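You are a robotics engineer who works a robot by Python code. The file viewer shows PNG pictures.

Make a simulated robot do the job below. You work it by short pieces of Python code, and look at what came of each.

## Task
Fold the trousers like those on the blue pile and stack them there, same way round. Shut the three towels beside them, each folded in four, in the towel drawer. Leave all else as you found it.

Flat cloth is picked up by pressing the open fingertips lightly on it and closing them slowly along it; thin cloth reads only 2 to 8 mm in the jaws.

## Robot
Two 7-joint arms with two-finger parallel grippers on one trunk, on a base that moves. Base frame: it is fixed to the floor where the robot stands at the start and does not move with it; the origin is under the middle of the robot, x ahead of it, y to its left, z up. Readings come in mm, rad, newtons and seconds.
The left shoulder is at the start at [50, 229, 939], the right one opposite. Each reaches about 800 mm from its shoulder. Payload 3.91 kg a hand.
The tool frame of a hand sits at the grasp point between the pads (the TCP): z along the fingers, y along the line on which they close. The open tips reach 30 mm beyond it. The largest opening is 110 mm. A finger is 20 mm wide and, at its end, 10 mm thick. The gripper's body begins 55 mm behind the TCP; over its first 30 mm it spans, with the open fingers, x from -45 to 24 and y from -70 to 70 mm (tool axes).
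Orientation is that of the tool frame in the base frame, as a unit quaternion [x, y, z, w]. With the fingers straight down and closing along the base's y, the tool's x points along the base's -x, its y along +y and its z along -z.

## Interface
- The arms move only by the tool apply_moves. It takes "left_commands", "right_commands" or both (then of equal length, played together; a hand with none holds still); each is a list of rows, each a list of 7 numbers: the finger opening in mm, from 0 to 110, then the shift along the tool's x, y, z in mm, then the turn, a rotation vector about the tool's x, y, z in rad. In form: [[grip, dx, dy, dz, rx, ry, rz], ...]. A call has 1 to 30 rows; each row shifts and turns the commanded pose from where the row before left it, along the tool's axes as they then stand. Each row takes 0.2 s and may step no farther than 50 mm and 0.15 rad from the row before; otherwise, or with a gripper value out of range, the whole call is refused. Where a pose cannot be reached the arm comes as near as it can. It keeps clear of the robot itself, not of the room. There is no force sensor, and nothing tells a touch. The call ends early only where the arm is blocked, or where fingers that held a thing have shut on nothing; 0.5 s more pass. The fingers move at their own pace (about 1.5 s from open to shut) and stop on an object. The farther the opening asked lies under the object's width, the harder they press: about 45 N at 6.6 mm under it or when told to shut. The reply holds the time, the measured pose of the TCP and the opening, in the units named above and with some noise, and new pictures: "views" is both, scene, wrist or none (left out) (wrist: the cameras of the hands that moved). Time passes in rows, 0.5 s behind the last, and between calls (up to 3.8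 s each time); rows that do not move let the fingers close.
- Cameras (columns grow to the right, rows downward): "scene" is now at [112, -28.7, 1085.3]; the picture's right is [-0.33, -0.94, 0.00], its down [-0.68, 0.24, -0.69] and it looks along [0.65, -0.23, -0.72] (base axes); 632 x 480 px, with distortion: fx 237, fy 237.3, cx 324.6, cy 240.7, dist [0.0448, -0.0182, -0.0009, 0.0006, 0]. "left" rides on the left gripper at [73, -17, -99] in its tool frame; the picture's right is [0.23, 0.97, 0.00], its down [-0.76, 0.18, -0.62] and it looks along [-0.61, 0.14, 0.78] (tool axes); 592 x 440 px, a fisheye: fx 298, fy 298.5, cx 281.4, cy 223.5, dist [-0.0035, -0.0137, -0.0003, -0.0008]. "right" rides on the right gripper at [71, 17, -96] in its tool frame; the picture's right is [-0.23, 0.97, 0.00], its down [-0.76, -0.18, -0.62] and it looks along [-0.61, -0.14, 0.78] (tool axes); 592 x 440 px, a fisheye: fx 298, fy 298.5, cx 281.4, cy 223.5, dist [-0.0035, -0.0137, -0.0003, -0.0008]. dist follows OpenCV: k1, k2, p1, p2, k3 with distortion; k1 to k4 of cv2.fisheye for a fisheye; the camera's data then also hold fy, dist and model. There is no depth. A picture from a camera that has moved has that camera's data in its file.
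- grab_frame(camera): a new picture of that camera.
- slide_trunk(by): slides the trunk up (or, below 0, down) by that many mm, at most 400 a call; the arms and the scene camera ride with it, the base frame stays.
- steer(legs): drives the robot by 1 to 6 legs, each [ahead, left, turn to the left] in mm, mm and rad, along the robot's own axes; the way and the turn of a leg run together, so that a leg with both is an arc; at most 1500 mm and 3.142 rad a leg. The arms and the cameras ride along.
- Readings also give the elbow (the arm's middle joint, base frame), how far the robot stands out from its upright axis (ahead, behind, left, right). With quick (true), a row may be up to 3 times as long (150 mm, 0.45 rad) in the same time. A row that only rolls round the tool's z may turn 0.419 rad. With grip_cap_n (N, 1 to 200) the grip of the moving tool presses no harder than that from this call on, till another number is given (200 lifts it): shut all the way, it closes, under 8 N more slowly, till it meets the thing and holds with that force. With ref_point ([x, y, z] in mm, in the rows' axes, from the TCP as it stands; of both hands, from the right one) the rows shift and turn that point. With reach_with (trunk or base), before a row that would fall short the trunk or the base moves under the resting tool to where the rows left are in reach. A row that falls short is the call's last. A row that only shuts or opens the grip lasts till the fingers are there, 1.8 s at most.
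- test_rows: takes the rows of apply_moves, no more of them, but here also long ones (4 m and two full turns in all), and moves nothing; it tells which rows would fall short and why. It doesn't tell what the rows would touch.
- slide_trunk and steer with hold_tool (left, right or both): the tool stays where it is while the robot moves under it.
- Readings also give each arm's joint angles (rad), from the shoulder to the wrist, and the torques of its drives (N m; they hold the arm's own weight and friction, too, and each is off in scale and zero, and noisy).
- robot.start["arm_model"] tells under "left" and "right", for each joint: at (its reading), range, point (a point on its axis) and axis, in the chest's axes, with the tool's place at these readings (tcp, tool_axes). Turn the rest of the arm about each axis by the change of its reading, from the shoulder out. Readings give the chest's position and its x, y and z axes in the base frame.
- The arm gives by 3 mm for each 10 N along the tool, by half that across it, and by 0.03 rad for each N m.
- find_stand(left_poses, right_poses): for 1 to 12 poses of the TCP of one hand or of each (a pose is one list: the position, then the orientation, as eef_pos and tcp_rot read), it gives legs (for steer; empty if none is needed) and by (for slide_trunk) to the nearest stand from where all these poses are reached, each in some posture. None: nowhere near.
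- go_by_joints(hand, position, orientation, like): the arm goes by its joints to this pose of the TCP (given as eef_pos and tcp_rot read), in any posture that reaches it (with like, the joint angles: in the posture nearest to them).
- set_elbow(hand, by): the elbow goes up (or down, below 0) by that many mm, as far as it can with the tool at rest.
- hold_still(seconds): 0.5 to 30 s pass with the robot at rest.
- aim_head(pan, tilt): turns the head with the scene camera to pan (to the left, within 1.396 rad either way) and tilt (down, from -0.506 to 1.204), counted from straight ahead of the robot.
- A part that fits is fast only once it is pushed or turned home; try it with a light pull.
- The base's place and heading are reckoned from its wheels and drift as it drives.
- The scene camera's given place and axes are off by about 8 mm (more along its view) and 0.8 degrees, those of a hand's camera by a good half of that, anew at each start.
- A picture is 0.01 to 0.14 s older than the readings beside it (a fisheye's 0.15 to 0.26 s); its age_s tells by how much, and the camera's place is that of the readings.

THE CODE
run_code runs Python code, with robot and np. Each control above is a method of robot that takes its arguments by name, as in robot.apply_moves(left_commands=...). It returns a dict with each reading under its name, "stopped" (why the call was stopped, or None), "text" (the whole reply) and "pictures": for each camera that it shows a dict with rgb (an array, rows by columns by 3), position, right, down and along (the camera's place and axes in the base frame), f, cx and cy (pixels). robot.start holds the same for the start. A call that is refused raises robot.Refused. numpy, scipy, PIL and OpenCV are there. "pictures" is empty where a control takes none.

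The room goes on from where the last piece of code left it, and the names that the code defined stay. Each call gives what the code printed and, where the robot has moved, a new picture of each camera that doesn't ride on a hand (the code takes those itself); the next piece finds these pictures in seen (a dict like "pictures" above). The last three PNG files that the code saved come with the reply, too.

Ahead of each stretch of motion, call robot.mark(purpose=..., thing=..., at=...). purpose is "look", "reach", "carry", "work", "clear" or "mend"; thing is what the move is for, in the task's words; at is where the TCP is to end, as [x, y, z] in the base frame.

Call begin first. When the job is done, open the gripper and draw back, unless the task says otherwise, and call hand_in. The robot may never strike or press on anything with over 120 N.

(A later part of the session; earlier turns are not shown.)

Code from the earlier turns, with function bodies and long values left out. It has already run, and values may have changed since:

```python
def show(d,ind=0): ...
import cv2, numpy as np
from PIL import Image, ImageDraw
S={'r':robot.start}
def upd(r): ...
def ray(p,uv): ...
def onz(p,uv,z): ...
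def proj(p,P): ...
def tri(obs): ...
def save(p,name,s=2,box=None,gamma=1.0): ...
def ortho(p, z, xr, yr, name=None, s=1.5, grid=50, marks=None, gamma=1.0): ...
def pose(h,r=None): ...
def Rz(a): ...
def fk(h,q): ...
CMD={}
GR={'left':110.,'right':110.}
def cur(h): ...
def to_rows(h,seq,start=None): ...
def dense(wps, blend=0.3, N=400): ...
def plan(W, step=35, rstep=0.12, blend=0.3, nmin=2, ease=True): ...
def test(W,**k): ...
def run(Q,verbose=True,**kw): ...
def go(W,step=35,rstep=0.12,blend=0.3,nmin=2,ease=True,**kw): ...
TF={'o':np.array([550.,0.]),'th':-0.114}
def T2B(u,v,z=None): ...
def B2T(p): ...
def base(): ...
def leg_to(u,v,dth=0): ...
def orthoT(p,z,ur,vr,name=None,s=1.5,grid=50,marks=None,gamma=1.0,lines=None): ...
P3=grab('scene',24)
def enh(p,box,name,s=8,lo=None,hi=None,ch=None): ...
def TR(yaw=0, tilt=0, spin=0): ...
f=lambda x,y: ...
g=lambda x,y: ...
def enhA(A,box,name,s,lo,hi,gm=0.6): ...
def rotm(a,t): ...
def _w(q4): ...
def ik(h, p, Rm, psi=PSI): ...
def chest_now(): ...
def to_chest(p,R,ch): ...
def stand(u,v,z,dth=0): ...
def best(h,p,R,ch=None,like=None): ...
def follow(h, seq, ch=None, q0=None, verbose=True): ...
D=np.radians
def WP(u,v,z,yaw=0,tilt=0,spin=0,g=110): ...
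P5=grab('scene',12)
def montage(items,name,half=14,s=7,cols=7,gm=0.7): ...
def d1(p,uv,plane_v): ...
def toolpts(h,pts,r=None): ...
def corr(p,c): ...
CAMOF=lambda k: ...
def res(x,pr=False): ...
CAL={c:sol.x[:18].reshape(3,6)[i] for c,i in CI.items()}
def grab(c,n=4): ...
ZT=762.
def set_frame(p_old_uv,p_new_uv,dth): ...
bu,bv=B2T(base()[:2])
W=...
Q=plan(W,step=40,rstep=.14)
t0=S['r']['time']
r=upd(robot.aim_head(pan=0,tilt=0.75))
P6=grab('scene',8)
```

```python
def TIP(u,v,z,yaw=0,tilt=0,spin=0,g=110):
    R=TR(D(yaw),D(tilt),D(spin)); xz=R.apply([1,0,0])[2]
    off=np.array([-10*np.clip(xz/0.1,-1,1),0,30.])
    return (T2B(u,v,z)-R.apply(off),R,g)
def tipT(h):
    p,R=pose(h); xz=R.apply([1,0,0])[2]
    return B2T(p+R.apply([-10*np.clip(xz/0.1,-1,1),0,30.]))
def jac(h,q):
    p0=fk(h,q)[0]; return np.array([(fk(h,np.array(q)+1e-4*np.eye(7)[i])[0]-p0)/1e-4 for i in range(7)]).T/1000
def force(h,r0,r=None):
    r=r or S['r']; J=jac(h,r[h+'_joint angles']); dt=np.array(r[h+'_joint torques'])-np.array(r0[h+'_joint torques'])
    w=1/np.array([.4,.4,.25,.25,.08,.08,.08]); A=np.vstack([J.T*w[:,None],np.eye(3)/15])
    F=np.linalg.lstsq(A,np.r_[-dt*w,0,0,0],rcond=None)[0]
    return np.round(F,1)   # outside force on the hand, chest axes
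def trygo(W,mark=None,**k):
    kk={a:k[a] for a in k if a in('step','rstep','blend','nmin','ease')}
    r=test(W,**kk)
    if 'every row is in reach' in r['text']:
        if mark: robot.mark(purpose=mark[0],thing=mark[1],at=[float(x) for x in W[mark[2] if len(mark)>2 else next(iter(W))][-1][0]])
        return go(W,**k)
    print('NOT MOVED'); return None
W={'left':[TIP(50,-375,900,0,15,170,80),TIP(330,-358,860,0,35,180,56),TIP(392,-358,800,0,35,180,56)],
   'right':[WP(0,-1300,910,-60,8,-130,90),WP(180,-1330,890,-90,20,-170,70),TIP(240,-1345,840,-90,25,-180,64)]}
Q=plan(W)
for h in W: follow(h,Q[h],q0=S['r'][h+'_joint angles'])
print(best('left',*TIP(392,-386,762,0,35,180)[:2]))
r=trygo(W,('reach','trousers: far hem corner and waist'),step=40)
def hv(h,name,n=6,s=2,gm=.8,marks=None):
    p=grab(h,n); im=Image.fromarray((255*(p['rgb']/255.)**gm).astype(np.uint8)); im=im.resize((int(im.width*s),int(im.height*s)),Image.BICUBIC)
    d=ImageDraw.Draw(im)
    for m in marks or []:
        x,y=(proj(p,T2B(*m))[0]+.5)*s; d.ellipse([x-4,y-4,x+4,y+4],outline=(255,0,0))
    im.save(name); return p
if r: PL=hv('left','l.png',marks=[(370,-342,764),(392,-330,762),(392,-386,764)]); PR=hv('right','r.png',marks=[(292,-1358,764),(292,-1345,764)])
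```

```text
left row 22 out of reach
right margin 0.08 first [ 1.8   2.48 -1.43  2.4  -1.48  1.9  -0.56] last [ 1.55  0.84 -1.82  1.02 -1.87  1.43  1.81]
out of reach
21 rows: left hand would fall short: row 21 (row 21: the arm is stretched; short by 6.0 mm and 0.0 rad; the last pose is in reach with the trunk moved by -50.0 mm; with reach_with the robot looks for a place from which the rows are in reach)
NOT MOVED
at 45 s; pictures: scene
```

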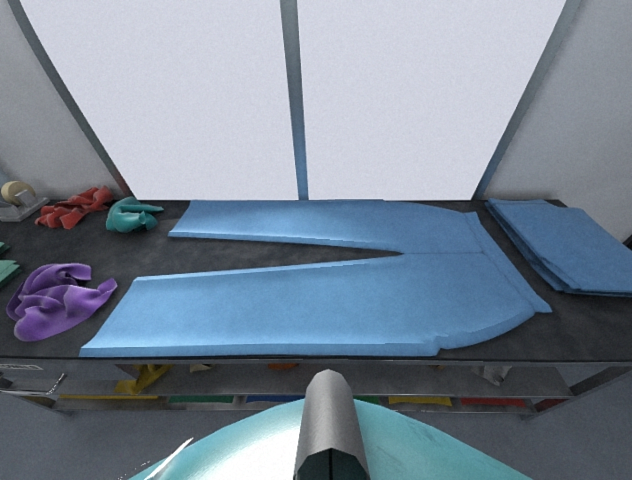

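```python
robot.mark(purpose='reach',thing='trousers: far hem corner and waist',at=list(T2B(392,-358,800)))
t0=S['r']['time']
r=upd(robot.steer(legs=[leg_to(-308,-845)])); print(r['time']-t0,r['stopped'],B2T(base()[:2]),base()[2]-TF['th'])
r=upd(robot.slide_trunk(by=-70))
W={'left':[TIP(50,-375,880,0,15,170,80),TIP(330,-358,850,0,38,180,56),TIP(390,-358,795,0,38,180,56)],
   'right':[WP(0,-1300,890,-60,8,-130,90),WP(180,-1330,880,-90,20,-170,70),TIP(250,-1345,830,-90,30,-180,64)]}
print(best('left',*TIP(392,-358,760,0,38,180)[:2]));print(best('right',*TIP(292,-1345,760,-90,30,-180)[:2]))
r=trygo(W,('reach','trousers: far hem corner and waist'),step=40)
if r: PL=hv('left','l.png',marks=[(370,-342,764),(392,-330,762),(392,-386,764)]); PR=hv('right','r.png',marks=[(292,-1358,764),(292,-1345,764)])
```

```text
1.0 None [-307.66188982 -842.62801413] 0.0030000000000000027
d 591 | m 0.91 q [ 1.16  0.71 -0.93  0.64 -1.91  0.88 -0.21] el [280. 419. -88.] | m 0.61 q [ 1.14  0.21  0.86  0.64 -0.25 -1.13  2.39] el [ 328.  308. -114.]
d 582 | m 0.64 q [ 1.53  0.66 -1.91  0.75 -1.86  1.37  1.77] el [ 307. -403.  -18.] | m 0.64 q [ 1.53  0.66 -1.91  0.75  1.28 -1.37 -1.37] el [ 307. -403.  -18.]
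21 rows: every row is in reach
left pos [ 897.7 -408.   824.7] err [ 0.1 -0.  -0.1] rot err 0.009 gap 55.0 q [1.34, 0.798, -1.339, 0.719, -1.641, 0.84, -0.127]
right pos [  636.8 -1362.1   861.7] err [-0.6  0.2  0.7] rot err 0.005 gap 65.1 q [1.459, 0.885, -1.452, 1.134, -2.157, 1.696, 1.791]
at 53 s; pictures: scene, l.png, r.png
```

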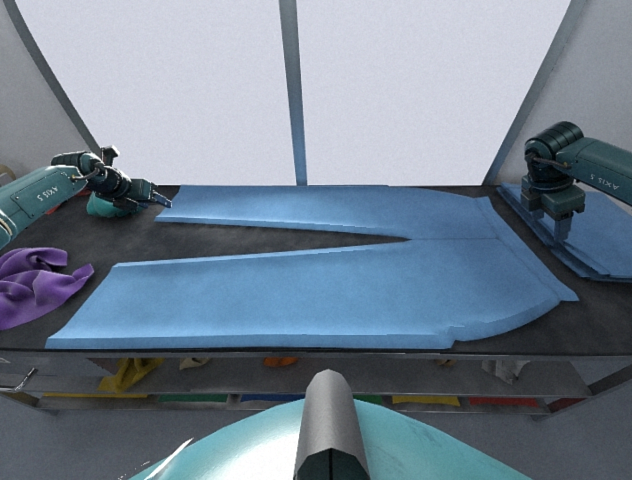

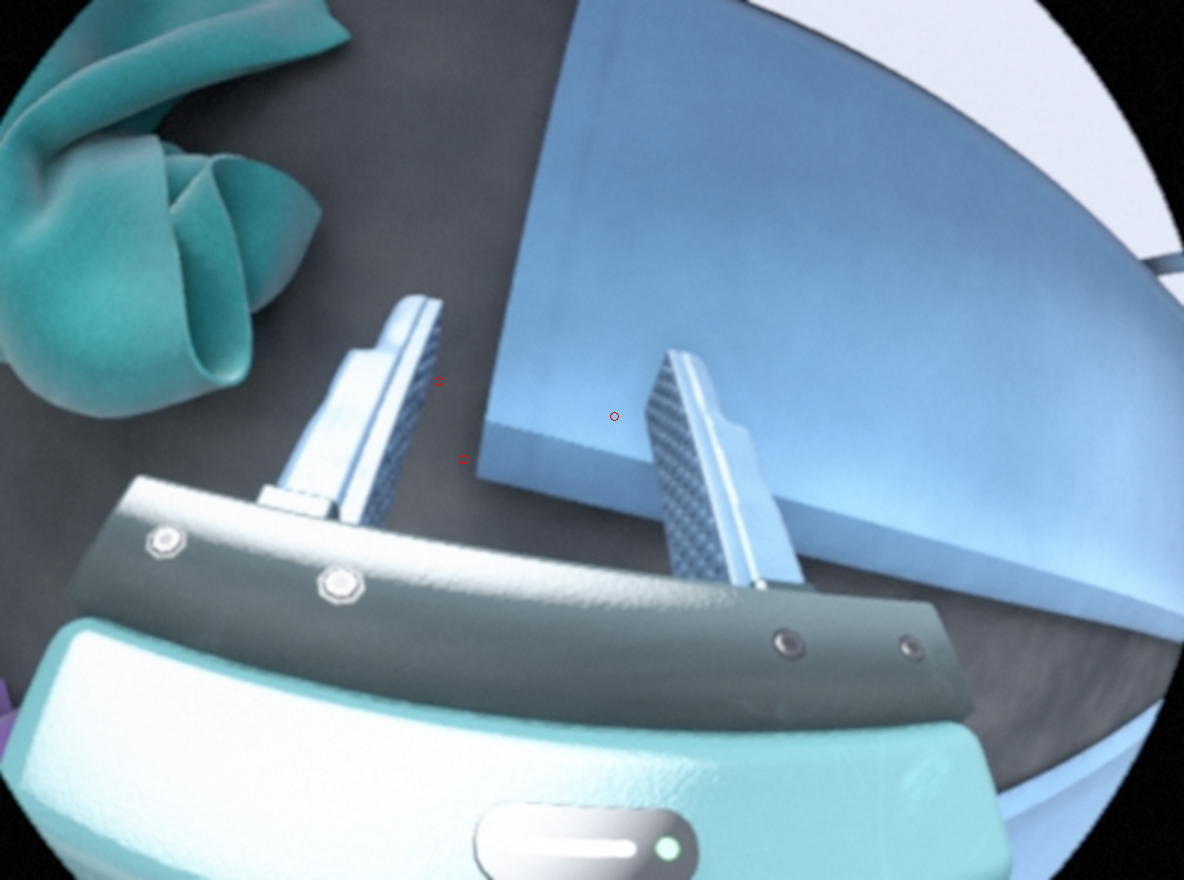

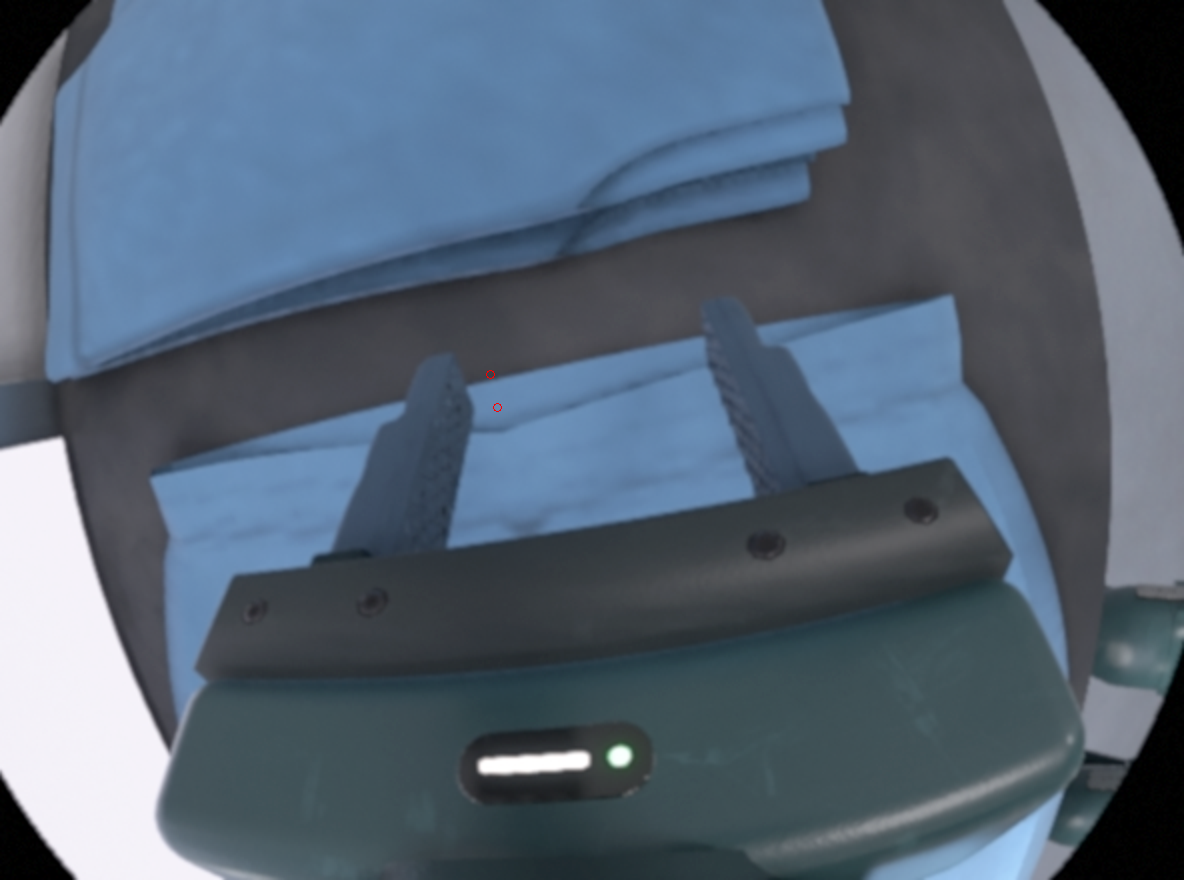

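```python
def px2T(p,x,y,z=ZT+2,s=2): return np.round(B2T(onz(p,(x/s-.5,y/s-.5),z))[0],1)
print(px2T(PL,478,476),px2T(PR,493,381),px2T(PR,500,431,ZT+5))
robot.mark(purpose='reach',thing='trousers: far hem corner',at=list(TIP(384,-363,762,0,38,180)[0]))
r0=go({'left':[TIP(384,-363,769,0,38,180,56)]},step=10)
print(tipT('left'),r0['left_joint torques'])
for z in [765,762,759,756]:
    r=go({'left':[TIP(384,-363,z,0,38,180,56)]},nmin=1,ease=False,verbose=False)
    F=force('left',r0); print(z,np.round(tipT('left'),1),F,r['left_joint torques'])
    if F[2]>4: break
PL=hv('left','l.png')
```

```text
[ 365.8 -347.3  764. ] [  291.6 -1355.4   764. ] [  292.4 -1335.9   767. ]
left pos [ 891.1 -411.7  797.8] err [ 0.1  0.4 -1. ] rot err 0.005 gap 55.0 q [1.286, 0.817, -1.351, 0.771, -1.665, 0.771, -0.082]
[ 384.14186404 -362.52279151  768.04792274] [15.88, 3.03, 6.01, 1.04, 0.05, -0.71, -0.01]
765 [ 384.3 -363.1  765.5] [ 0.  -0.2  0.6] [15.74, 2.95, 5.68, 0.64, 0.09, -0.63, -0.08]
762 [ 384.3 -363.1  764.5] [-0.7  0.1  5.1] [12.77, 2.43, 4.73, 0.59, 0.09, -0.22, -0.14]
at 55 s; pictures: scene, l.png
```

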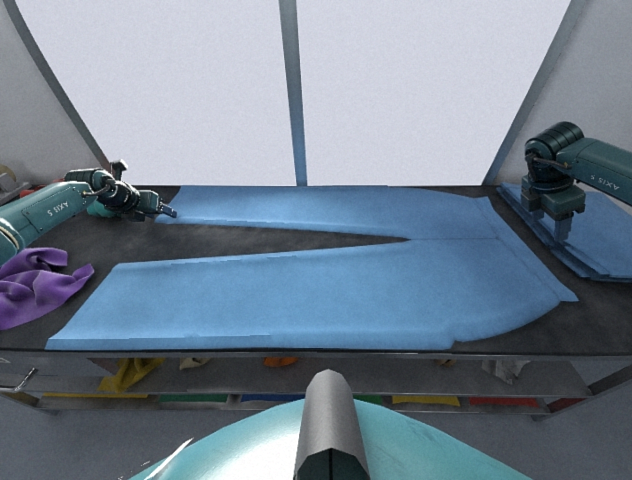

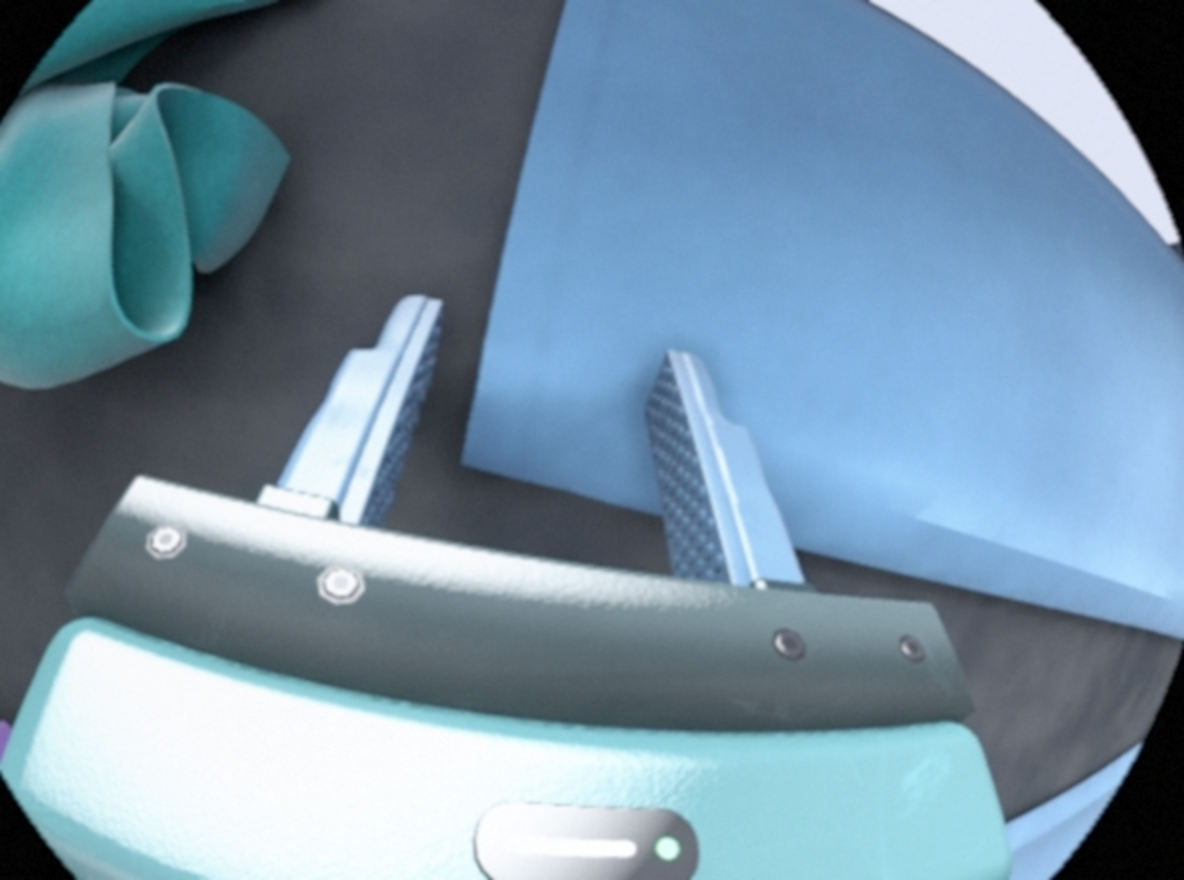

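```python
def seqrun(Q,start,**kw):
    r=upd(robot.apply_moves(views='none',**{h+'_commands':to_rows(h,q,start[h]) for h,q in Q.items()},**kw))
    for h,q in Q.items(): GR[h]=q[-1][2]; CMD[h]=q[-1][:2]
    if r['stopped']: print('STOPPED',r['stopped'])
    return r
robot.mark(purpose='reach',thing='trousers: pinch far hem corner',at=list(TIP(384,-389,762,0,38,180)[0]))
Q={'left':[TIP(384,-363-(56-g)/2,762,0,38,180,g) for g in (50,44,38)]}
r=seqrun(Q,CMD); print(np.round(tipT('left'),1),force('left',r0),r['left_finger_gap'])
PL=hv('left','l.png')
```

```text
[ 384.2 -370.9  764.5] [0.3 0.9 4. ] 38.2
at 56 s; pictures: scene, l.png
```

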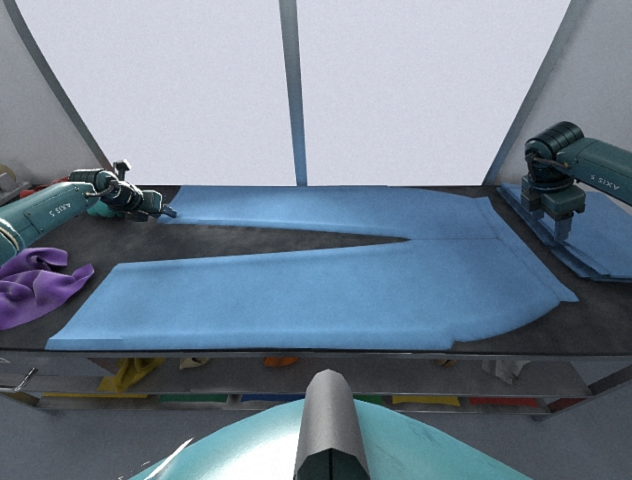

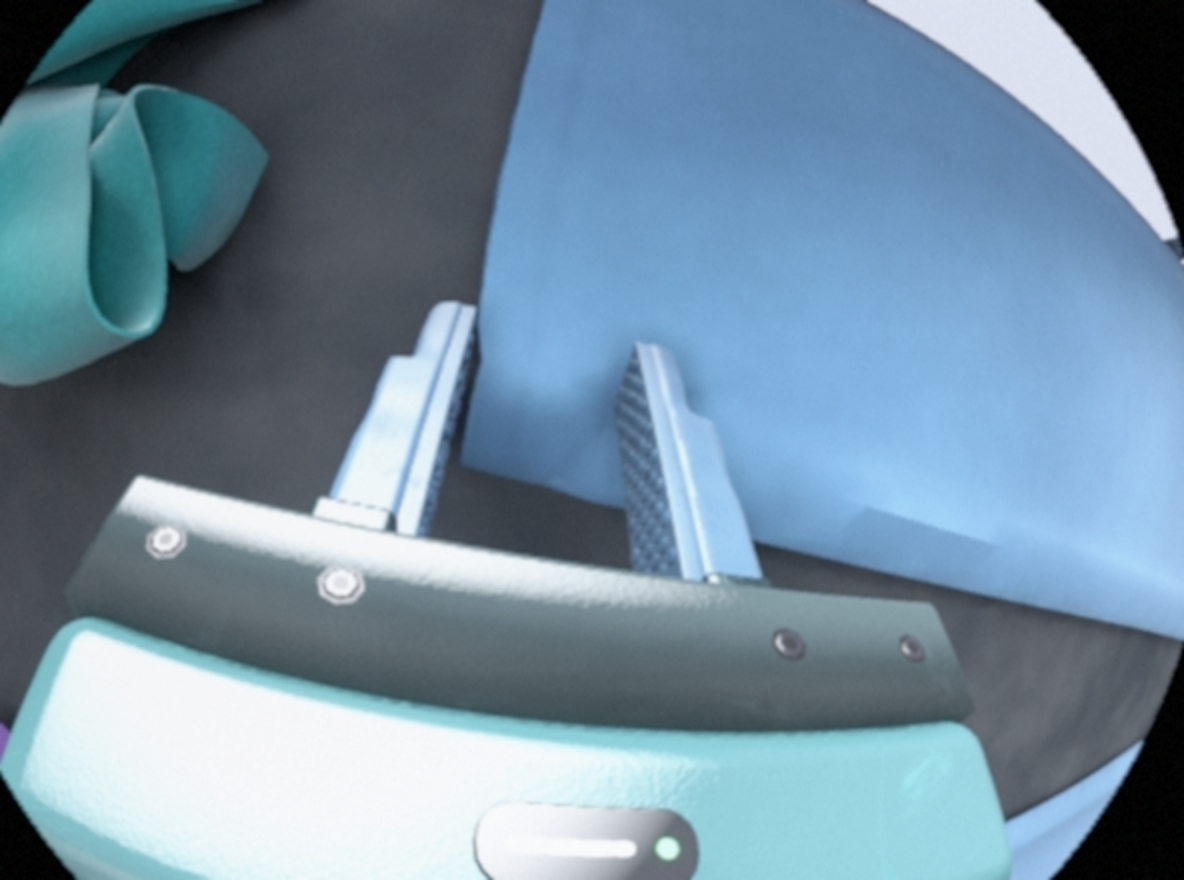

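```python
Q={'left':[TIP(384,-363-(56-g)/2,762,0,38,180,g) for g in (32,26,20,14,7,0)]+[TIP(384,-391,762,0,38,180,0)]}
r=seqrun(Q,CMD); print(np.round(tipT('left'),1),force('left',r0),r['left_finger_gap'])
PL=hv('left','l.png')
robot.mark(purpose='work',thing='trousers: bring far hem to the near hem',at=list(TIP(225,-385,785,0,38,180)[0]))
Q={'left':[TIP(384-a,-391,762+b,0,38,180,0) for a,b in [(0,6),(4,14),(12,22),(24,28)]]}
r=seqrun(Q,CMD); print(np.round(tipT('left'),1),force('left',r0),r['left_finger_gap'])
PL=hv('left','l2.png')
```

```text
[ 383.9 -388.2  764.7] [1.7 3.  3.7] 7.4
[ 359.7 -391.8  790.2] [ 1.7 -1.5 -0.6] 7.8
at 59 s; pictures: scene, l.png, l2.png
```

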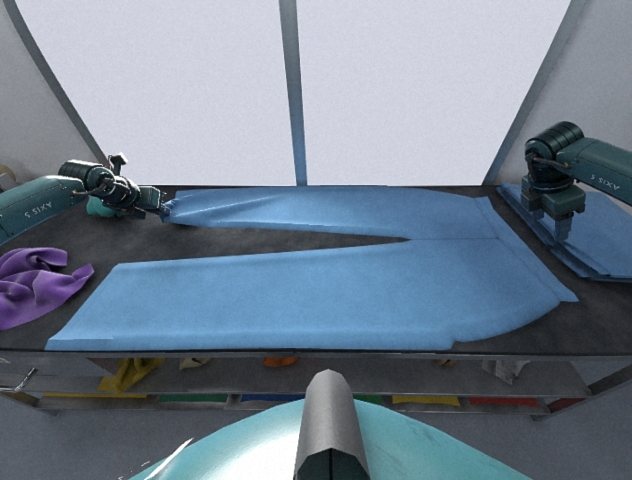

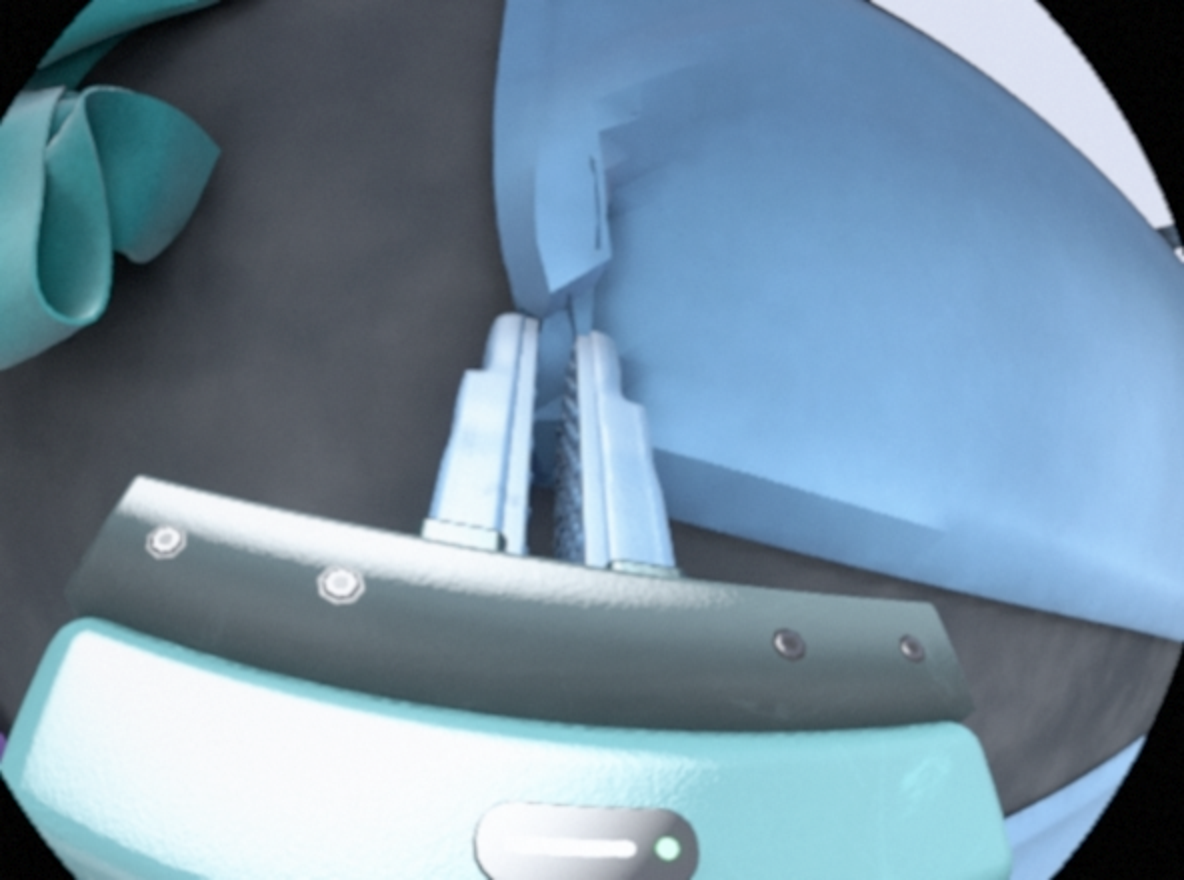

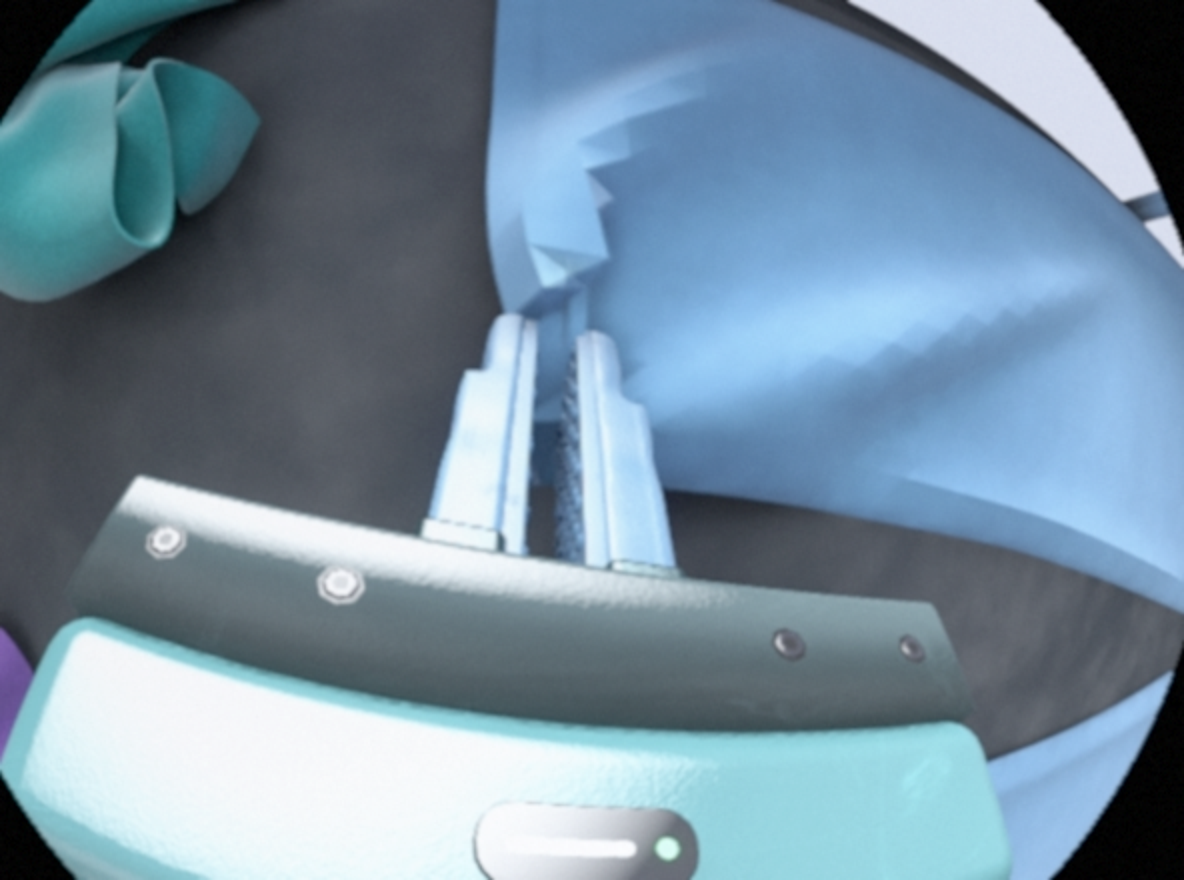

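```python
SYNC={'left':False,'right':True}
def cur(h):
    p,R=pose(h)
    if SYNC.get(h) or h not in CMD or np.linalg.norm(p-CMD[h][0])>15: return p,R
    return np.array(CMD[h][0],float),CMD[h][1]
def top(name='o.png',z=None,ur=(-60,640),vr=(-1500,-100),s=1.1,grid=100,gamma=1.0,marks=None):
    p=grab('scene',8); orthoT(p,z or ZT+3,ur,vr,name,s=s,grid=grid,gamma=gamma,marks=marks); return p
r=go({'left':[TIP(262,-388,786,0,30,180,0)]},step=14)
print(force('left',r0))
P=top(); PL=hv('left','l.png')
```

```text
left pos [ 770.7 -421.9  817.3] err [-0.3 -0.9  0.3] rot err 0.004 gap 7.8 q [1.326, 1.204, -1.456, 1.47, -1.81, 0.949, 0.328]
[ 1.1 -2.4  0.8]
at 61 s; pictures: scene, o.png, l.png
```

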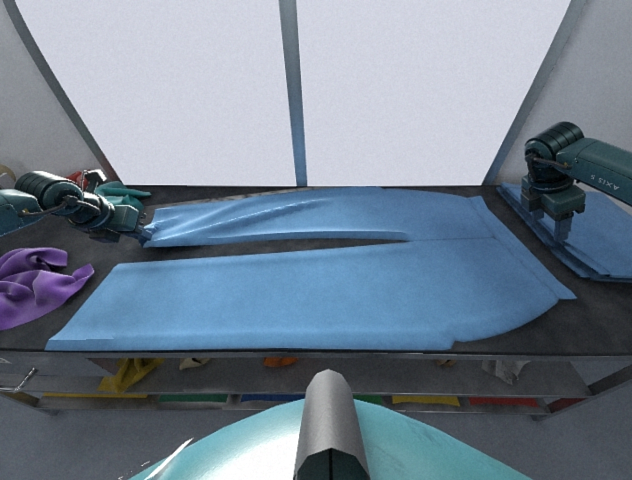

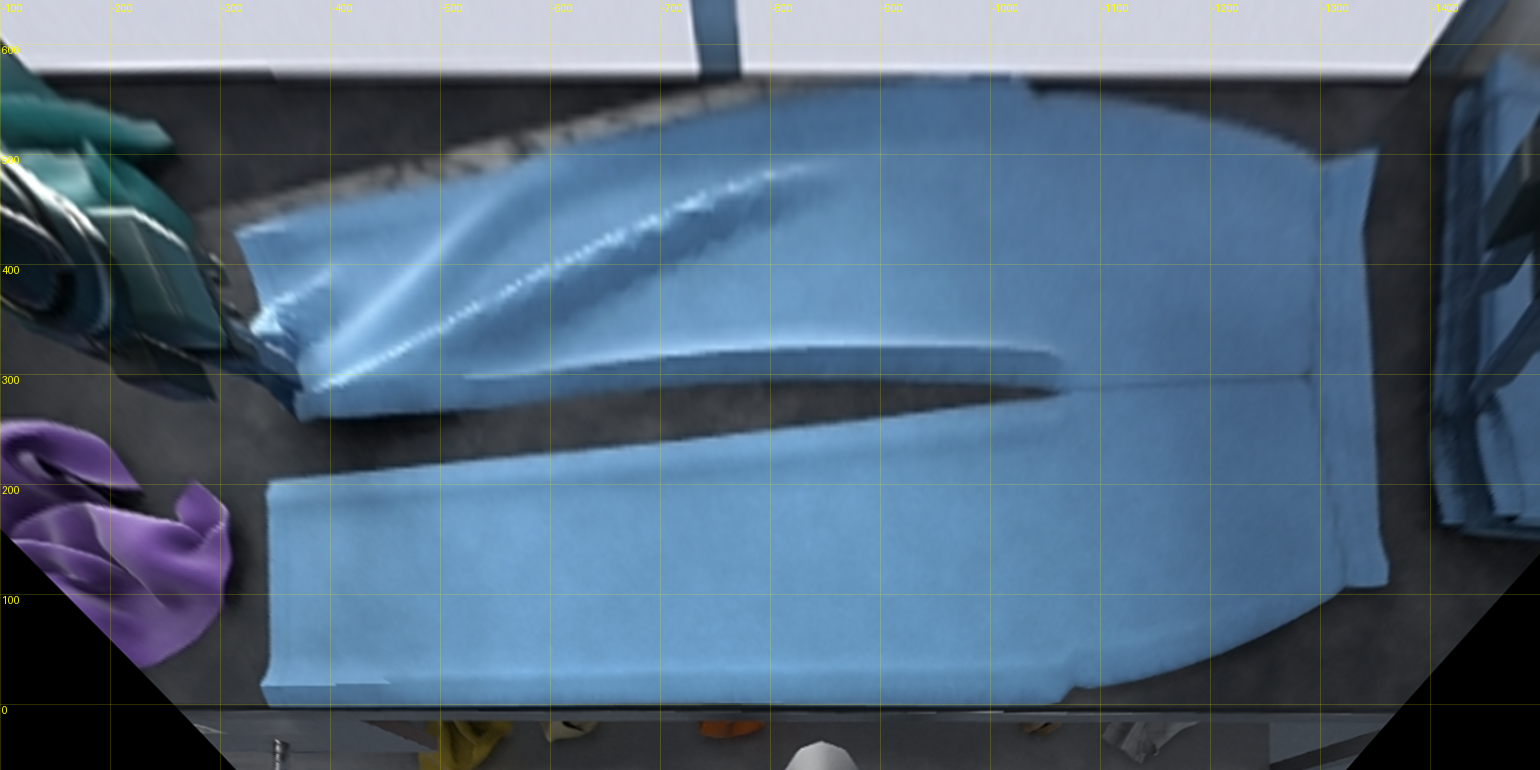

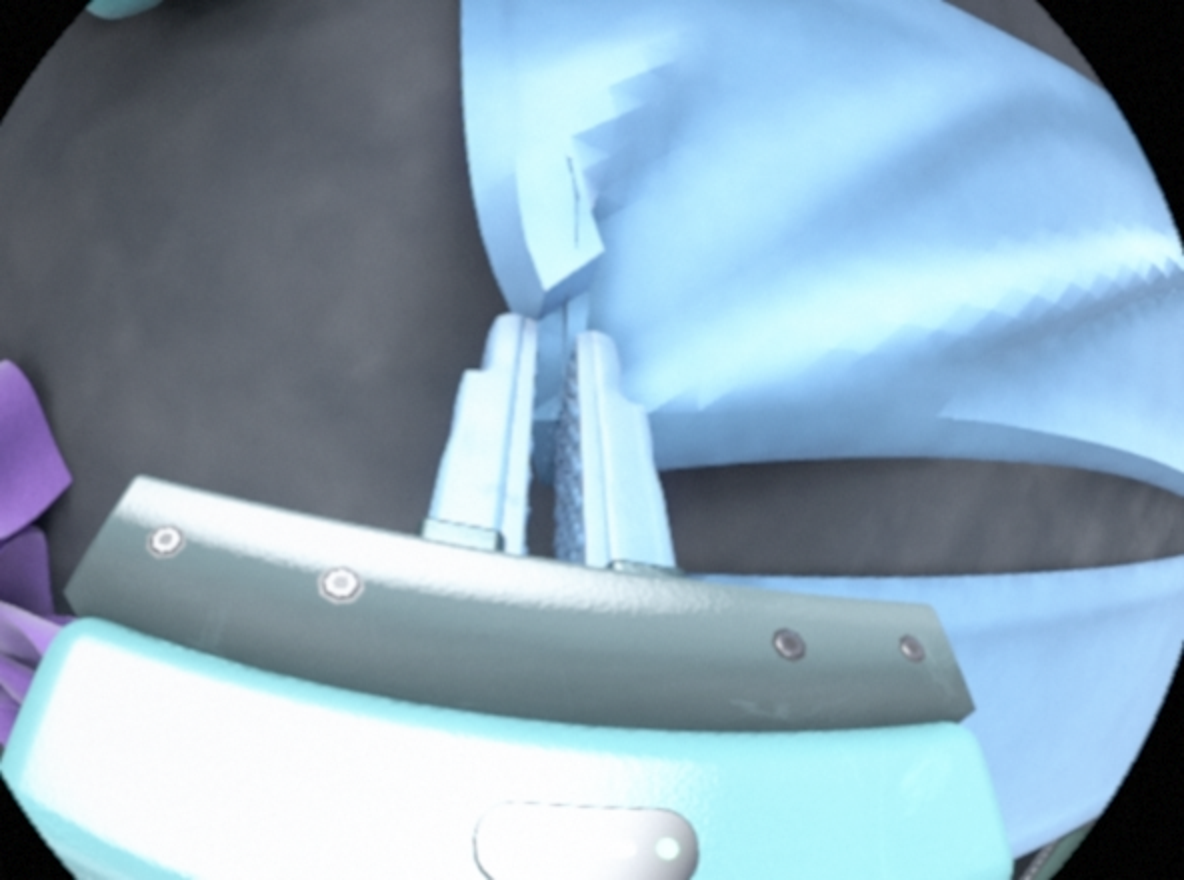

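```python
r=go({'left':[TIP(228,-388,780,0,22,180,0),TIP(222,-388,768,0,20,180,0)]},step=12)
Q={'left':[TIP(222,-388+g/2-4,768,0,20,180,g) for g in (18,30,42,54)]+[TIP(222,-365,782,0,20,180,60),TIP(220,-365,800,0,18,182,62)]}
r=seqrun(Q,CMD)
SYNC['left']=True
r=trygo({'left':[TIP(210,-362,815,45,10,180,62),TIP(205,-362,805,90,12,180,62)]},('reach','trousers: both inner hem corners'),rstep=.14)
P=top(); PL=hv('left','l.png')
```

```text
left pos [ 737.1 -417.1  801.1] err [ 0.3 -0.7  1.5] rot err 0.004 gap 7.8 q [1.325, 1.218, -1.466, 1.485, -1.745, 1.101, 0.302]
13 rows: every row is in reach
left pos [ 724.3 -385.4  836.1] err [-0.5 -0.5 -0.3] rot err 0.006 gap 62.8 q [1.457, 1.07, -1.48, 1.299, -1.822, 1.593, 1.801]
at 67 s; pictures: scene, o.png, l.png
```

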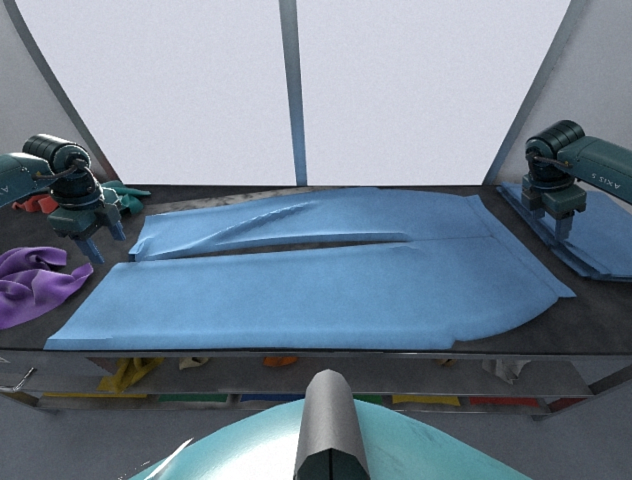

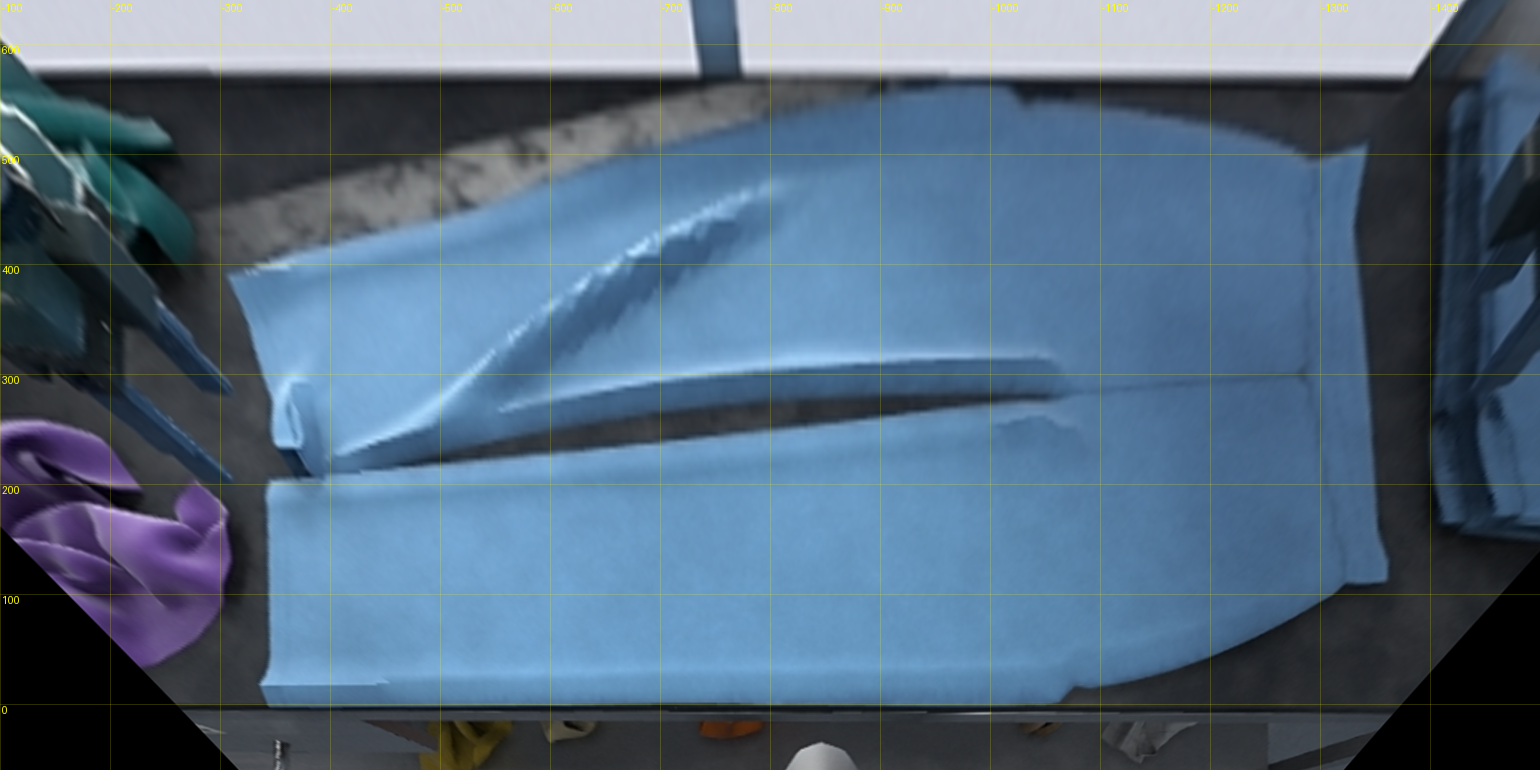

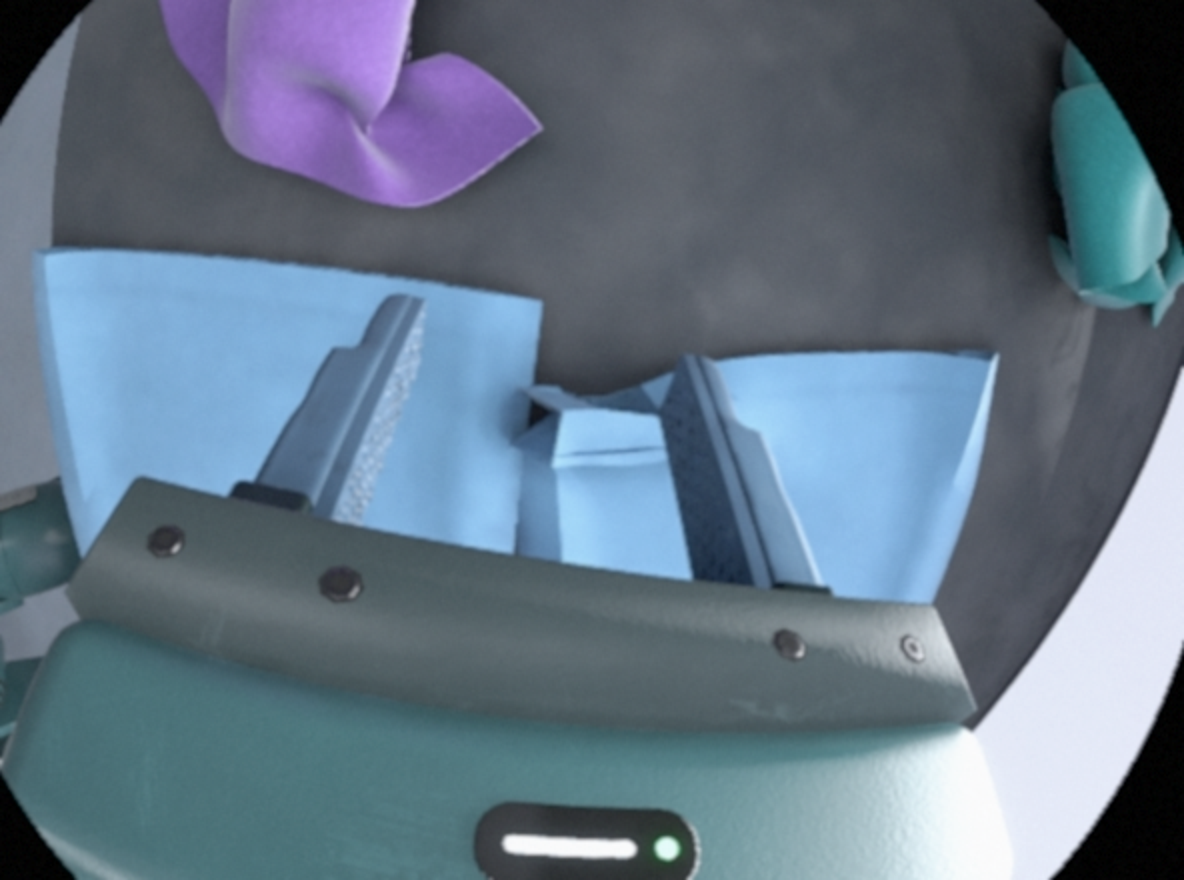

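```python
print(px2T(PL,542,301),px2T(PL,515,550),px2T(PL,555,467),px2T(PL,530,388))
PR=hv('right','r.png')
orthoT(PR,ZT+3,(150,450),(-1420,-1250),'o.png',s=3.5,grid=20)
```

```text
[ 203.3 -346.6  764. ] [ 214.7 -441.1  764. ] [ 221.2 -402.9  764. ] [ 206.2 -376.   764. ]
at 67 s; pictures: r.png, o.png
```

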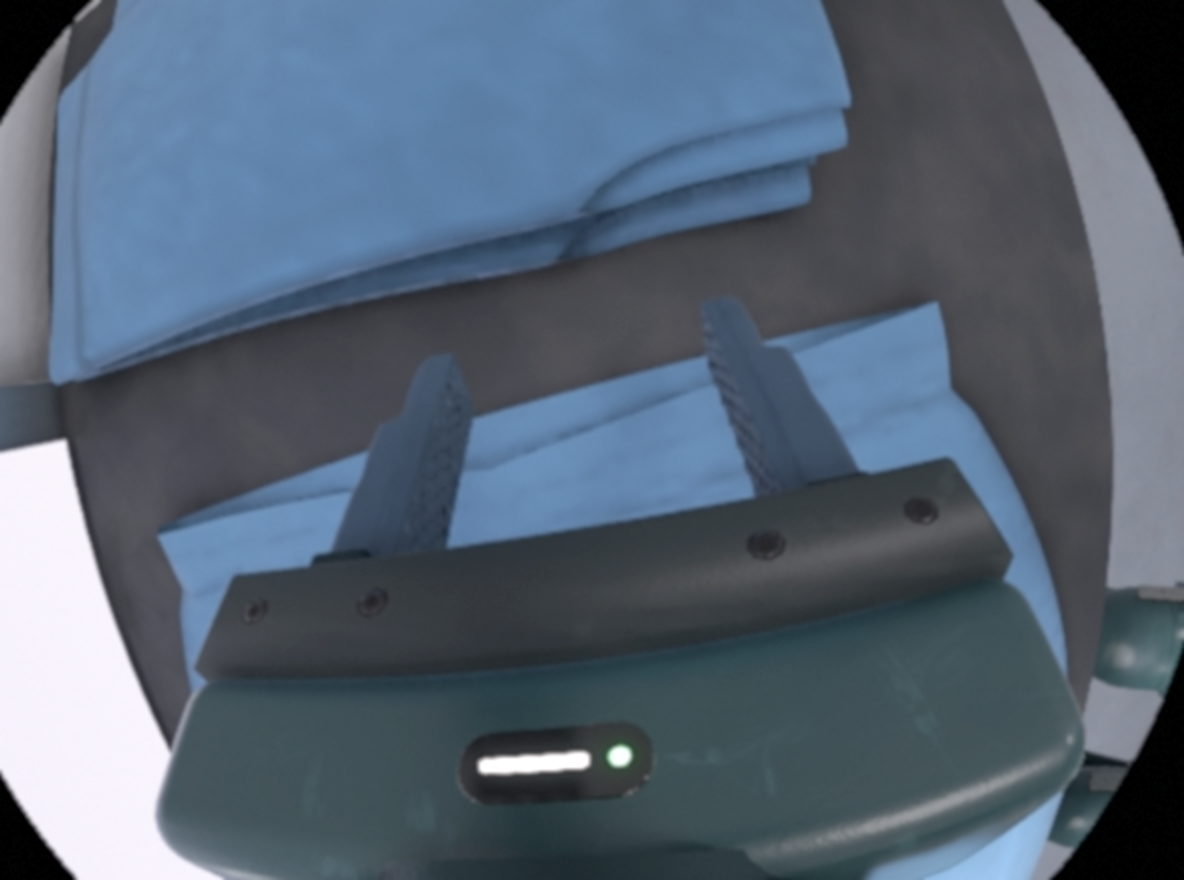

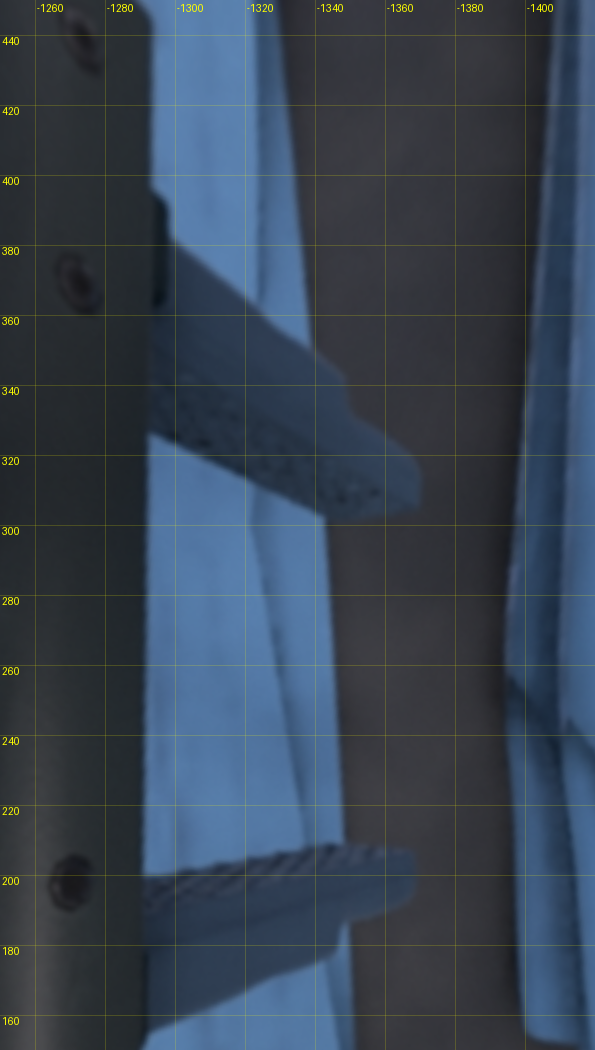

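```python
REF={}; PZ={}
def press(T,zexp=765,Fmin=4,Fmax=11,step=14,via=None):
    zexp=zexp if isinstance(zexp,dict) else {h:zexp for h in T}
    mk=lambda h,z:TIP(T[h][0],T[h][1],z,*T[h][2:])
    for h in T: SYNC[h]=True
    W={h:(via[h] if via else [])+[mk(h,zexp[h]+7)] for h in T}
    r=test(W,step=step)
    if 'every row is in reach' not in r['text']: raise Exception('not in reach')
    r0=go(W,step=step,verbose=False)
    for h in T: SYNC[h]=False; REF[h]=r0; PZ[h]=zexp[h]-2.5
    todo=list(T)
    for it in range(6):
        go({h:[mk(h,PZ[h])] for h in todo},nmin=2 if it==0 else 1,ease=False,verbose=False)
        nt=[]
        for h in todo:
            F=force(h,r0); print(h,'cmd z',PZ[h],np.round(tipT(h),1),F)
            if F[2]<Fmin: PZ[h]-=3 if F[2]<1.5 else 1.5; nt.append(h)
            elif F[2]>Fmax: PZ[h]+=min((F[2]-7)/2.5,6); nt.append(h)
        todo=nt
        if not todo: break
def close(T,anchor=None,dg=7,gend=0,dz=0):
    anchor=anchor or {}
    n=int(np.ceil(max(T[h][5] for h in T)/dg)); Q={}
    for h in T:
        u,v,yaw,tilt,spin,g0=T[h]; a=np.array(anchor.get(h,(0,0)),float); q=[]
        for k in list(range(1,n+1))+[n]:
            g=g0+(gend-g0)*k/n; d=(g0-max(g,7))/2
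            q.append(TIP(u+a[0]*d,v+a[1]*d,PZ[h]+dz*k/n,yaw,tilt,spin,g))
        Q[h]=q
    r=seqrun(Q,{h:cur(h) for h in T})
    for h in T: print(h,'closed',np.round(tipT(h),1),force(h,REF[h]),'gap',r[h+'_finger_gap'])
    return r
T={'left':(212,-418,90,8,180,62),'right':(299,-1311,-88,22,-180,64)}
robot.mark(purpose='reach',thing='trousers: both inner hem corners and middle of the waist',at=list(TIP(299,-1311,762,-88,22,-180)[0]))
press(T,via={'left':[TIP(211,-412,795,90,8,180,62)],'right':[TIP(295,-1315,800,-88,22,-180,64)]},step=18)
close(T)
PL=hv('left','l.png');PR=hv('right','r.png')
```

```text
6 rows: every row is in reach
left cmd z 762.5 [ 211.9 -417.8  764.4] [-0.7 -0.1  3.5]
right cmd z 762.5 [  299.9 -1311.1   767. ] [ 0.5 -0.8  8.7]
left cmd z 761.0 [ 212.2 -417.8  764.2] [-0.4 -0.1  7.1]
STOPPED stopped in row 9 (left hand): the held thing left the tool; the commanded pose is now the measured one
left closed [ 212.1 -419.   764.5] [-2.1 -1.1  2.6] gap 5.5
right closed [  300.4 -1309.8   767.6] [-1.2  0.6  3.9] gap 8.2
at 75 s; pictures: scene, l.png, r.png
```

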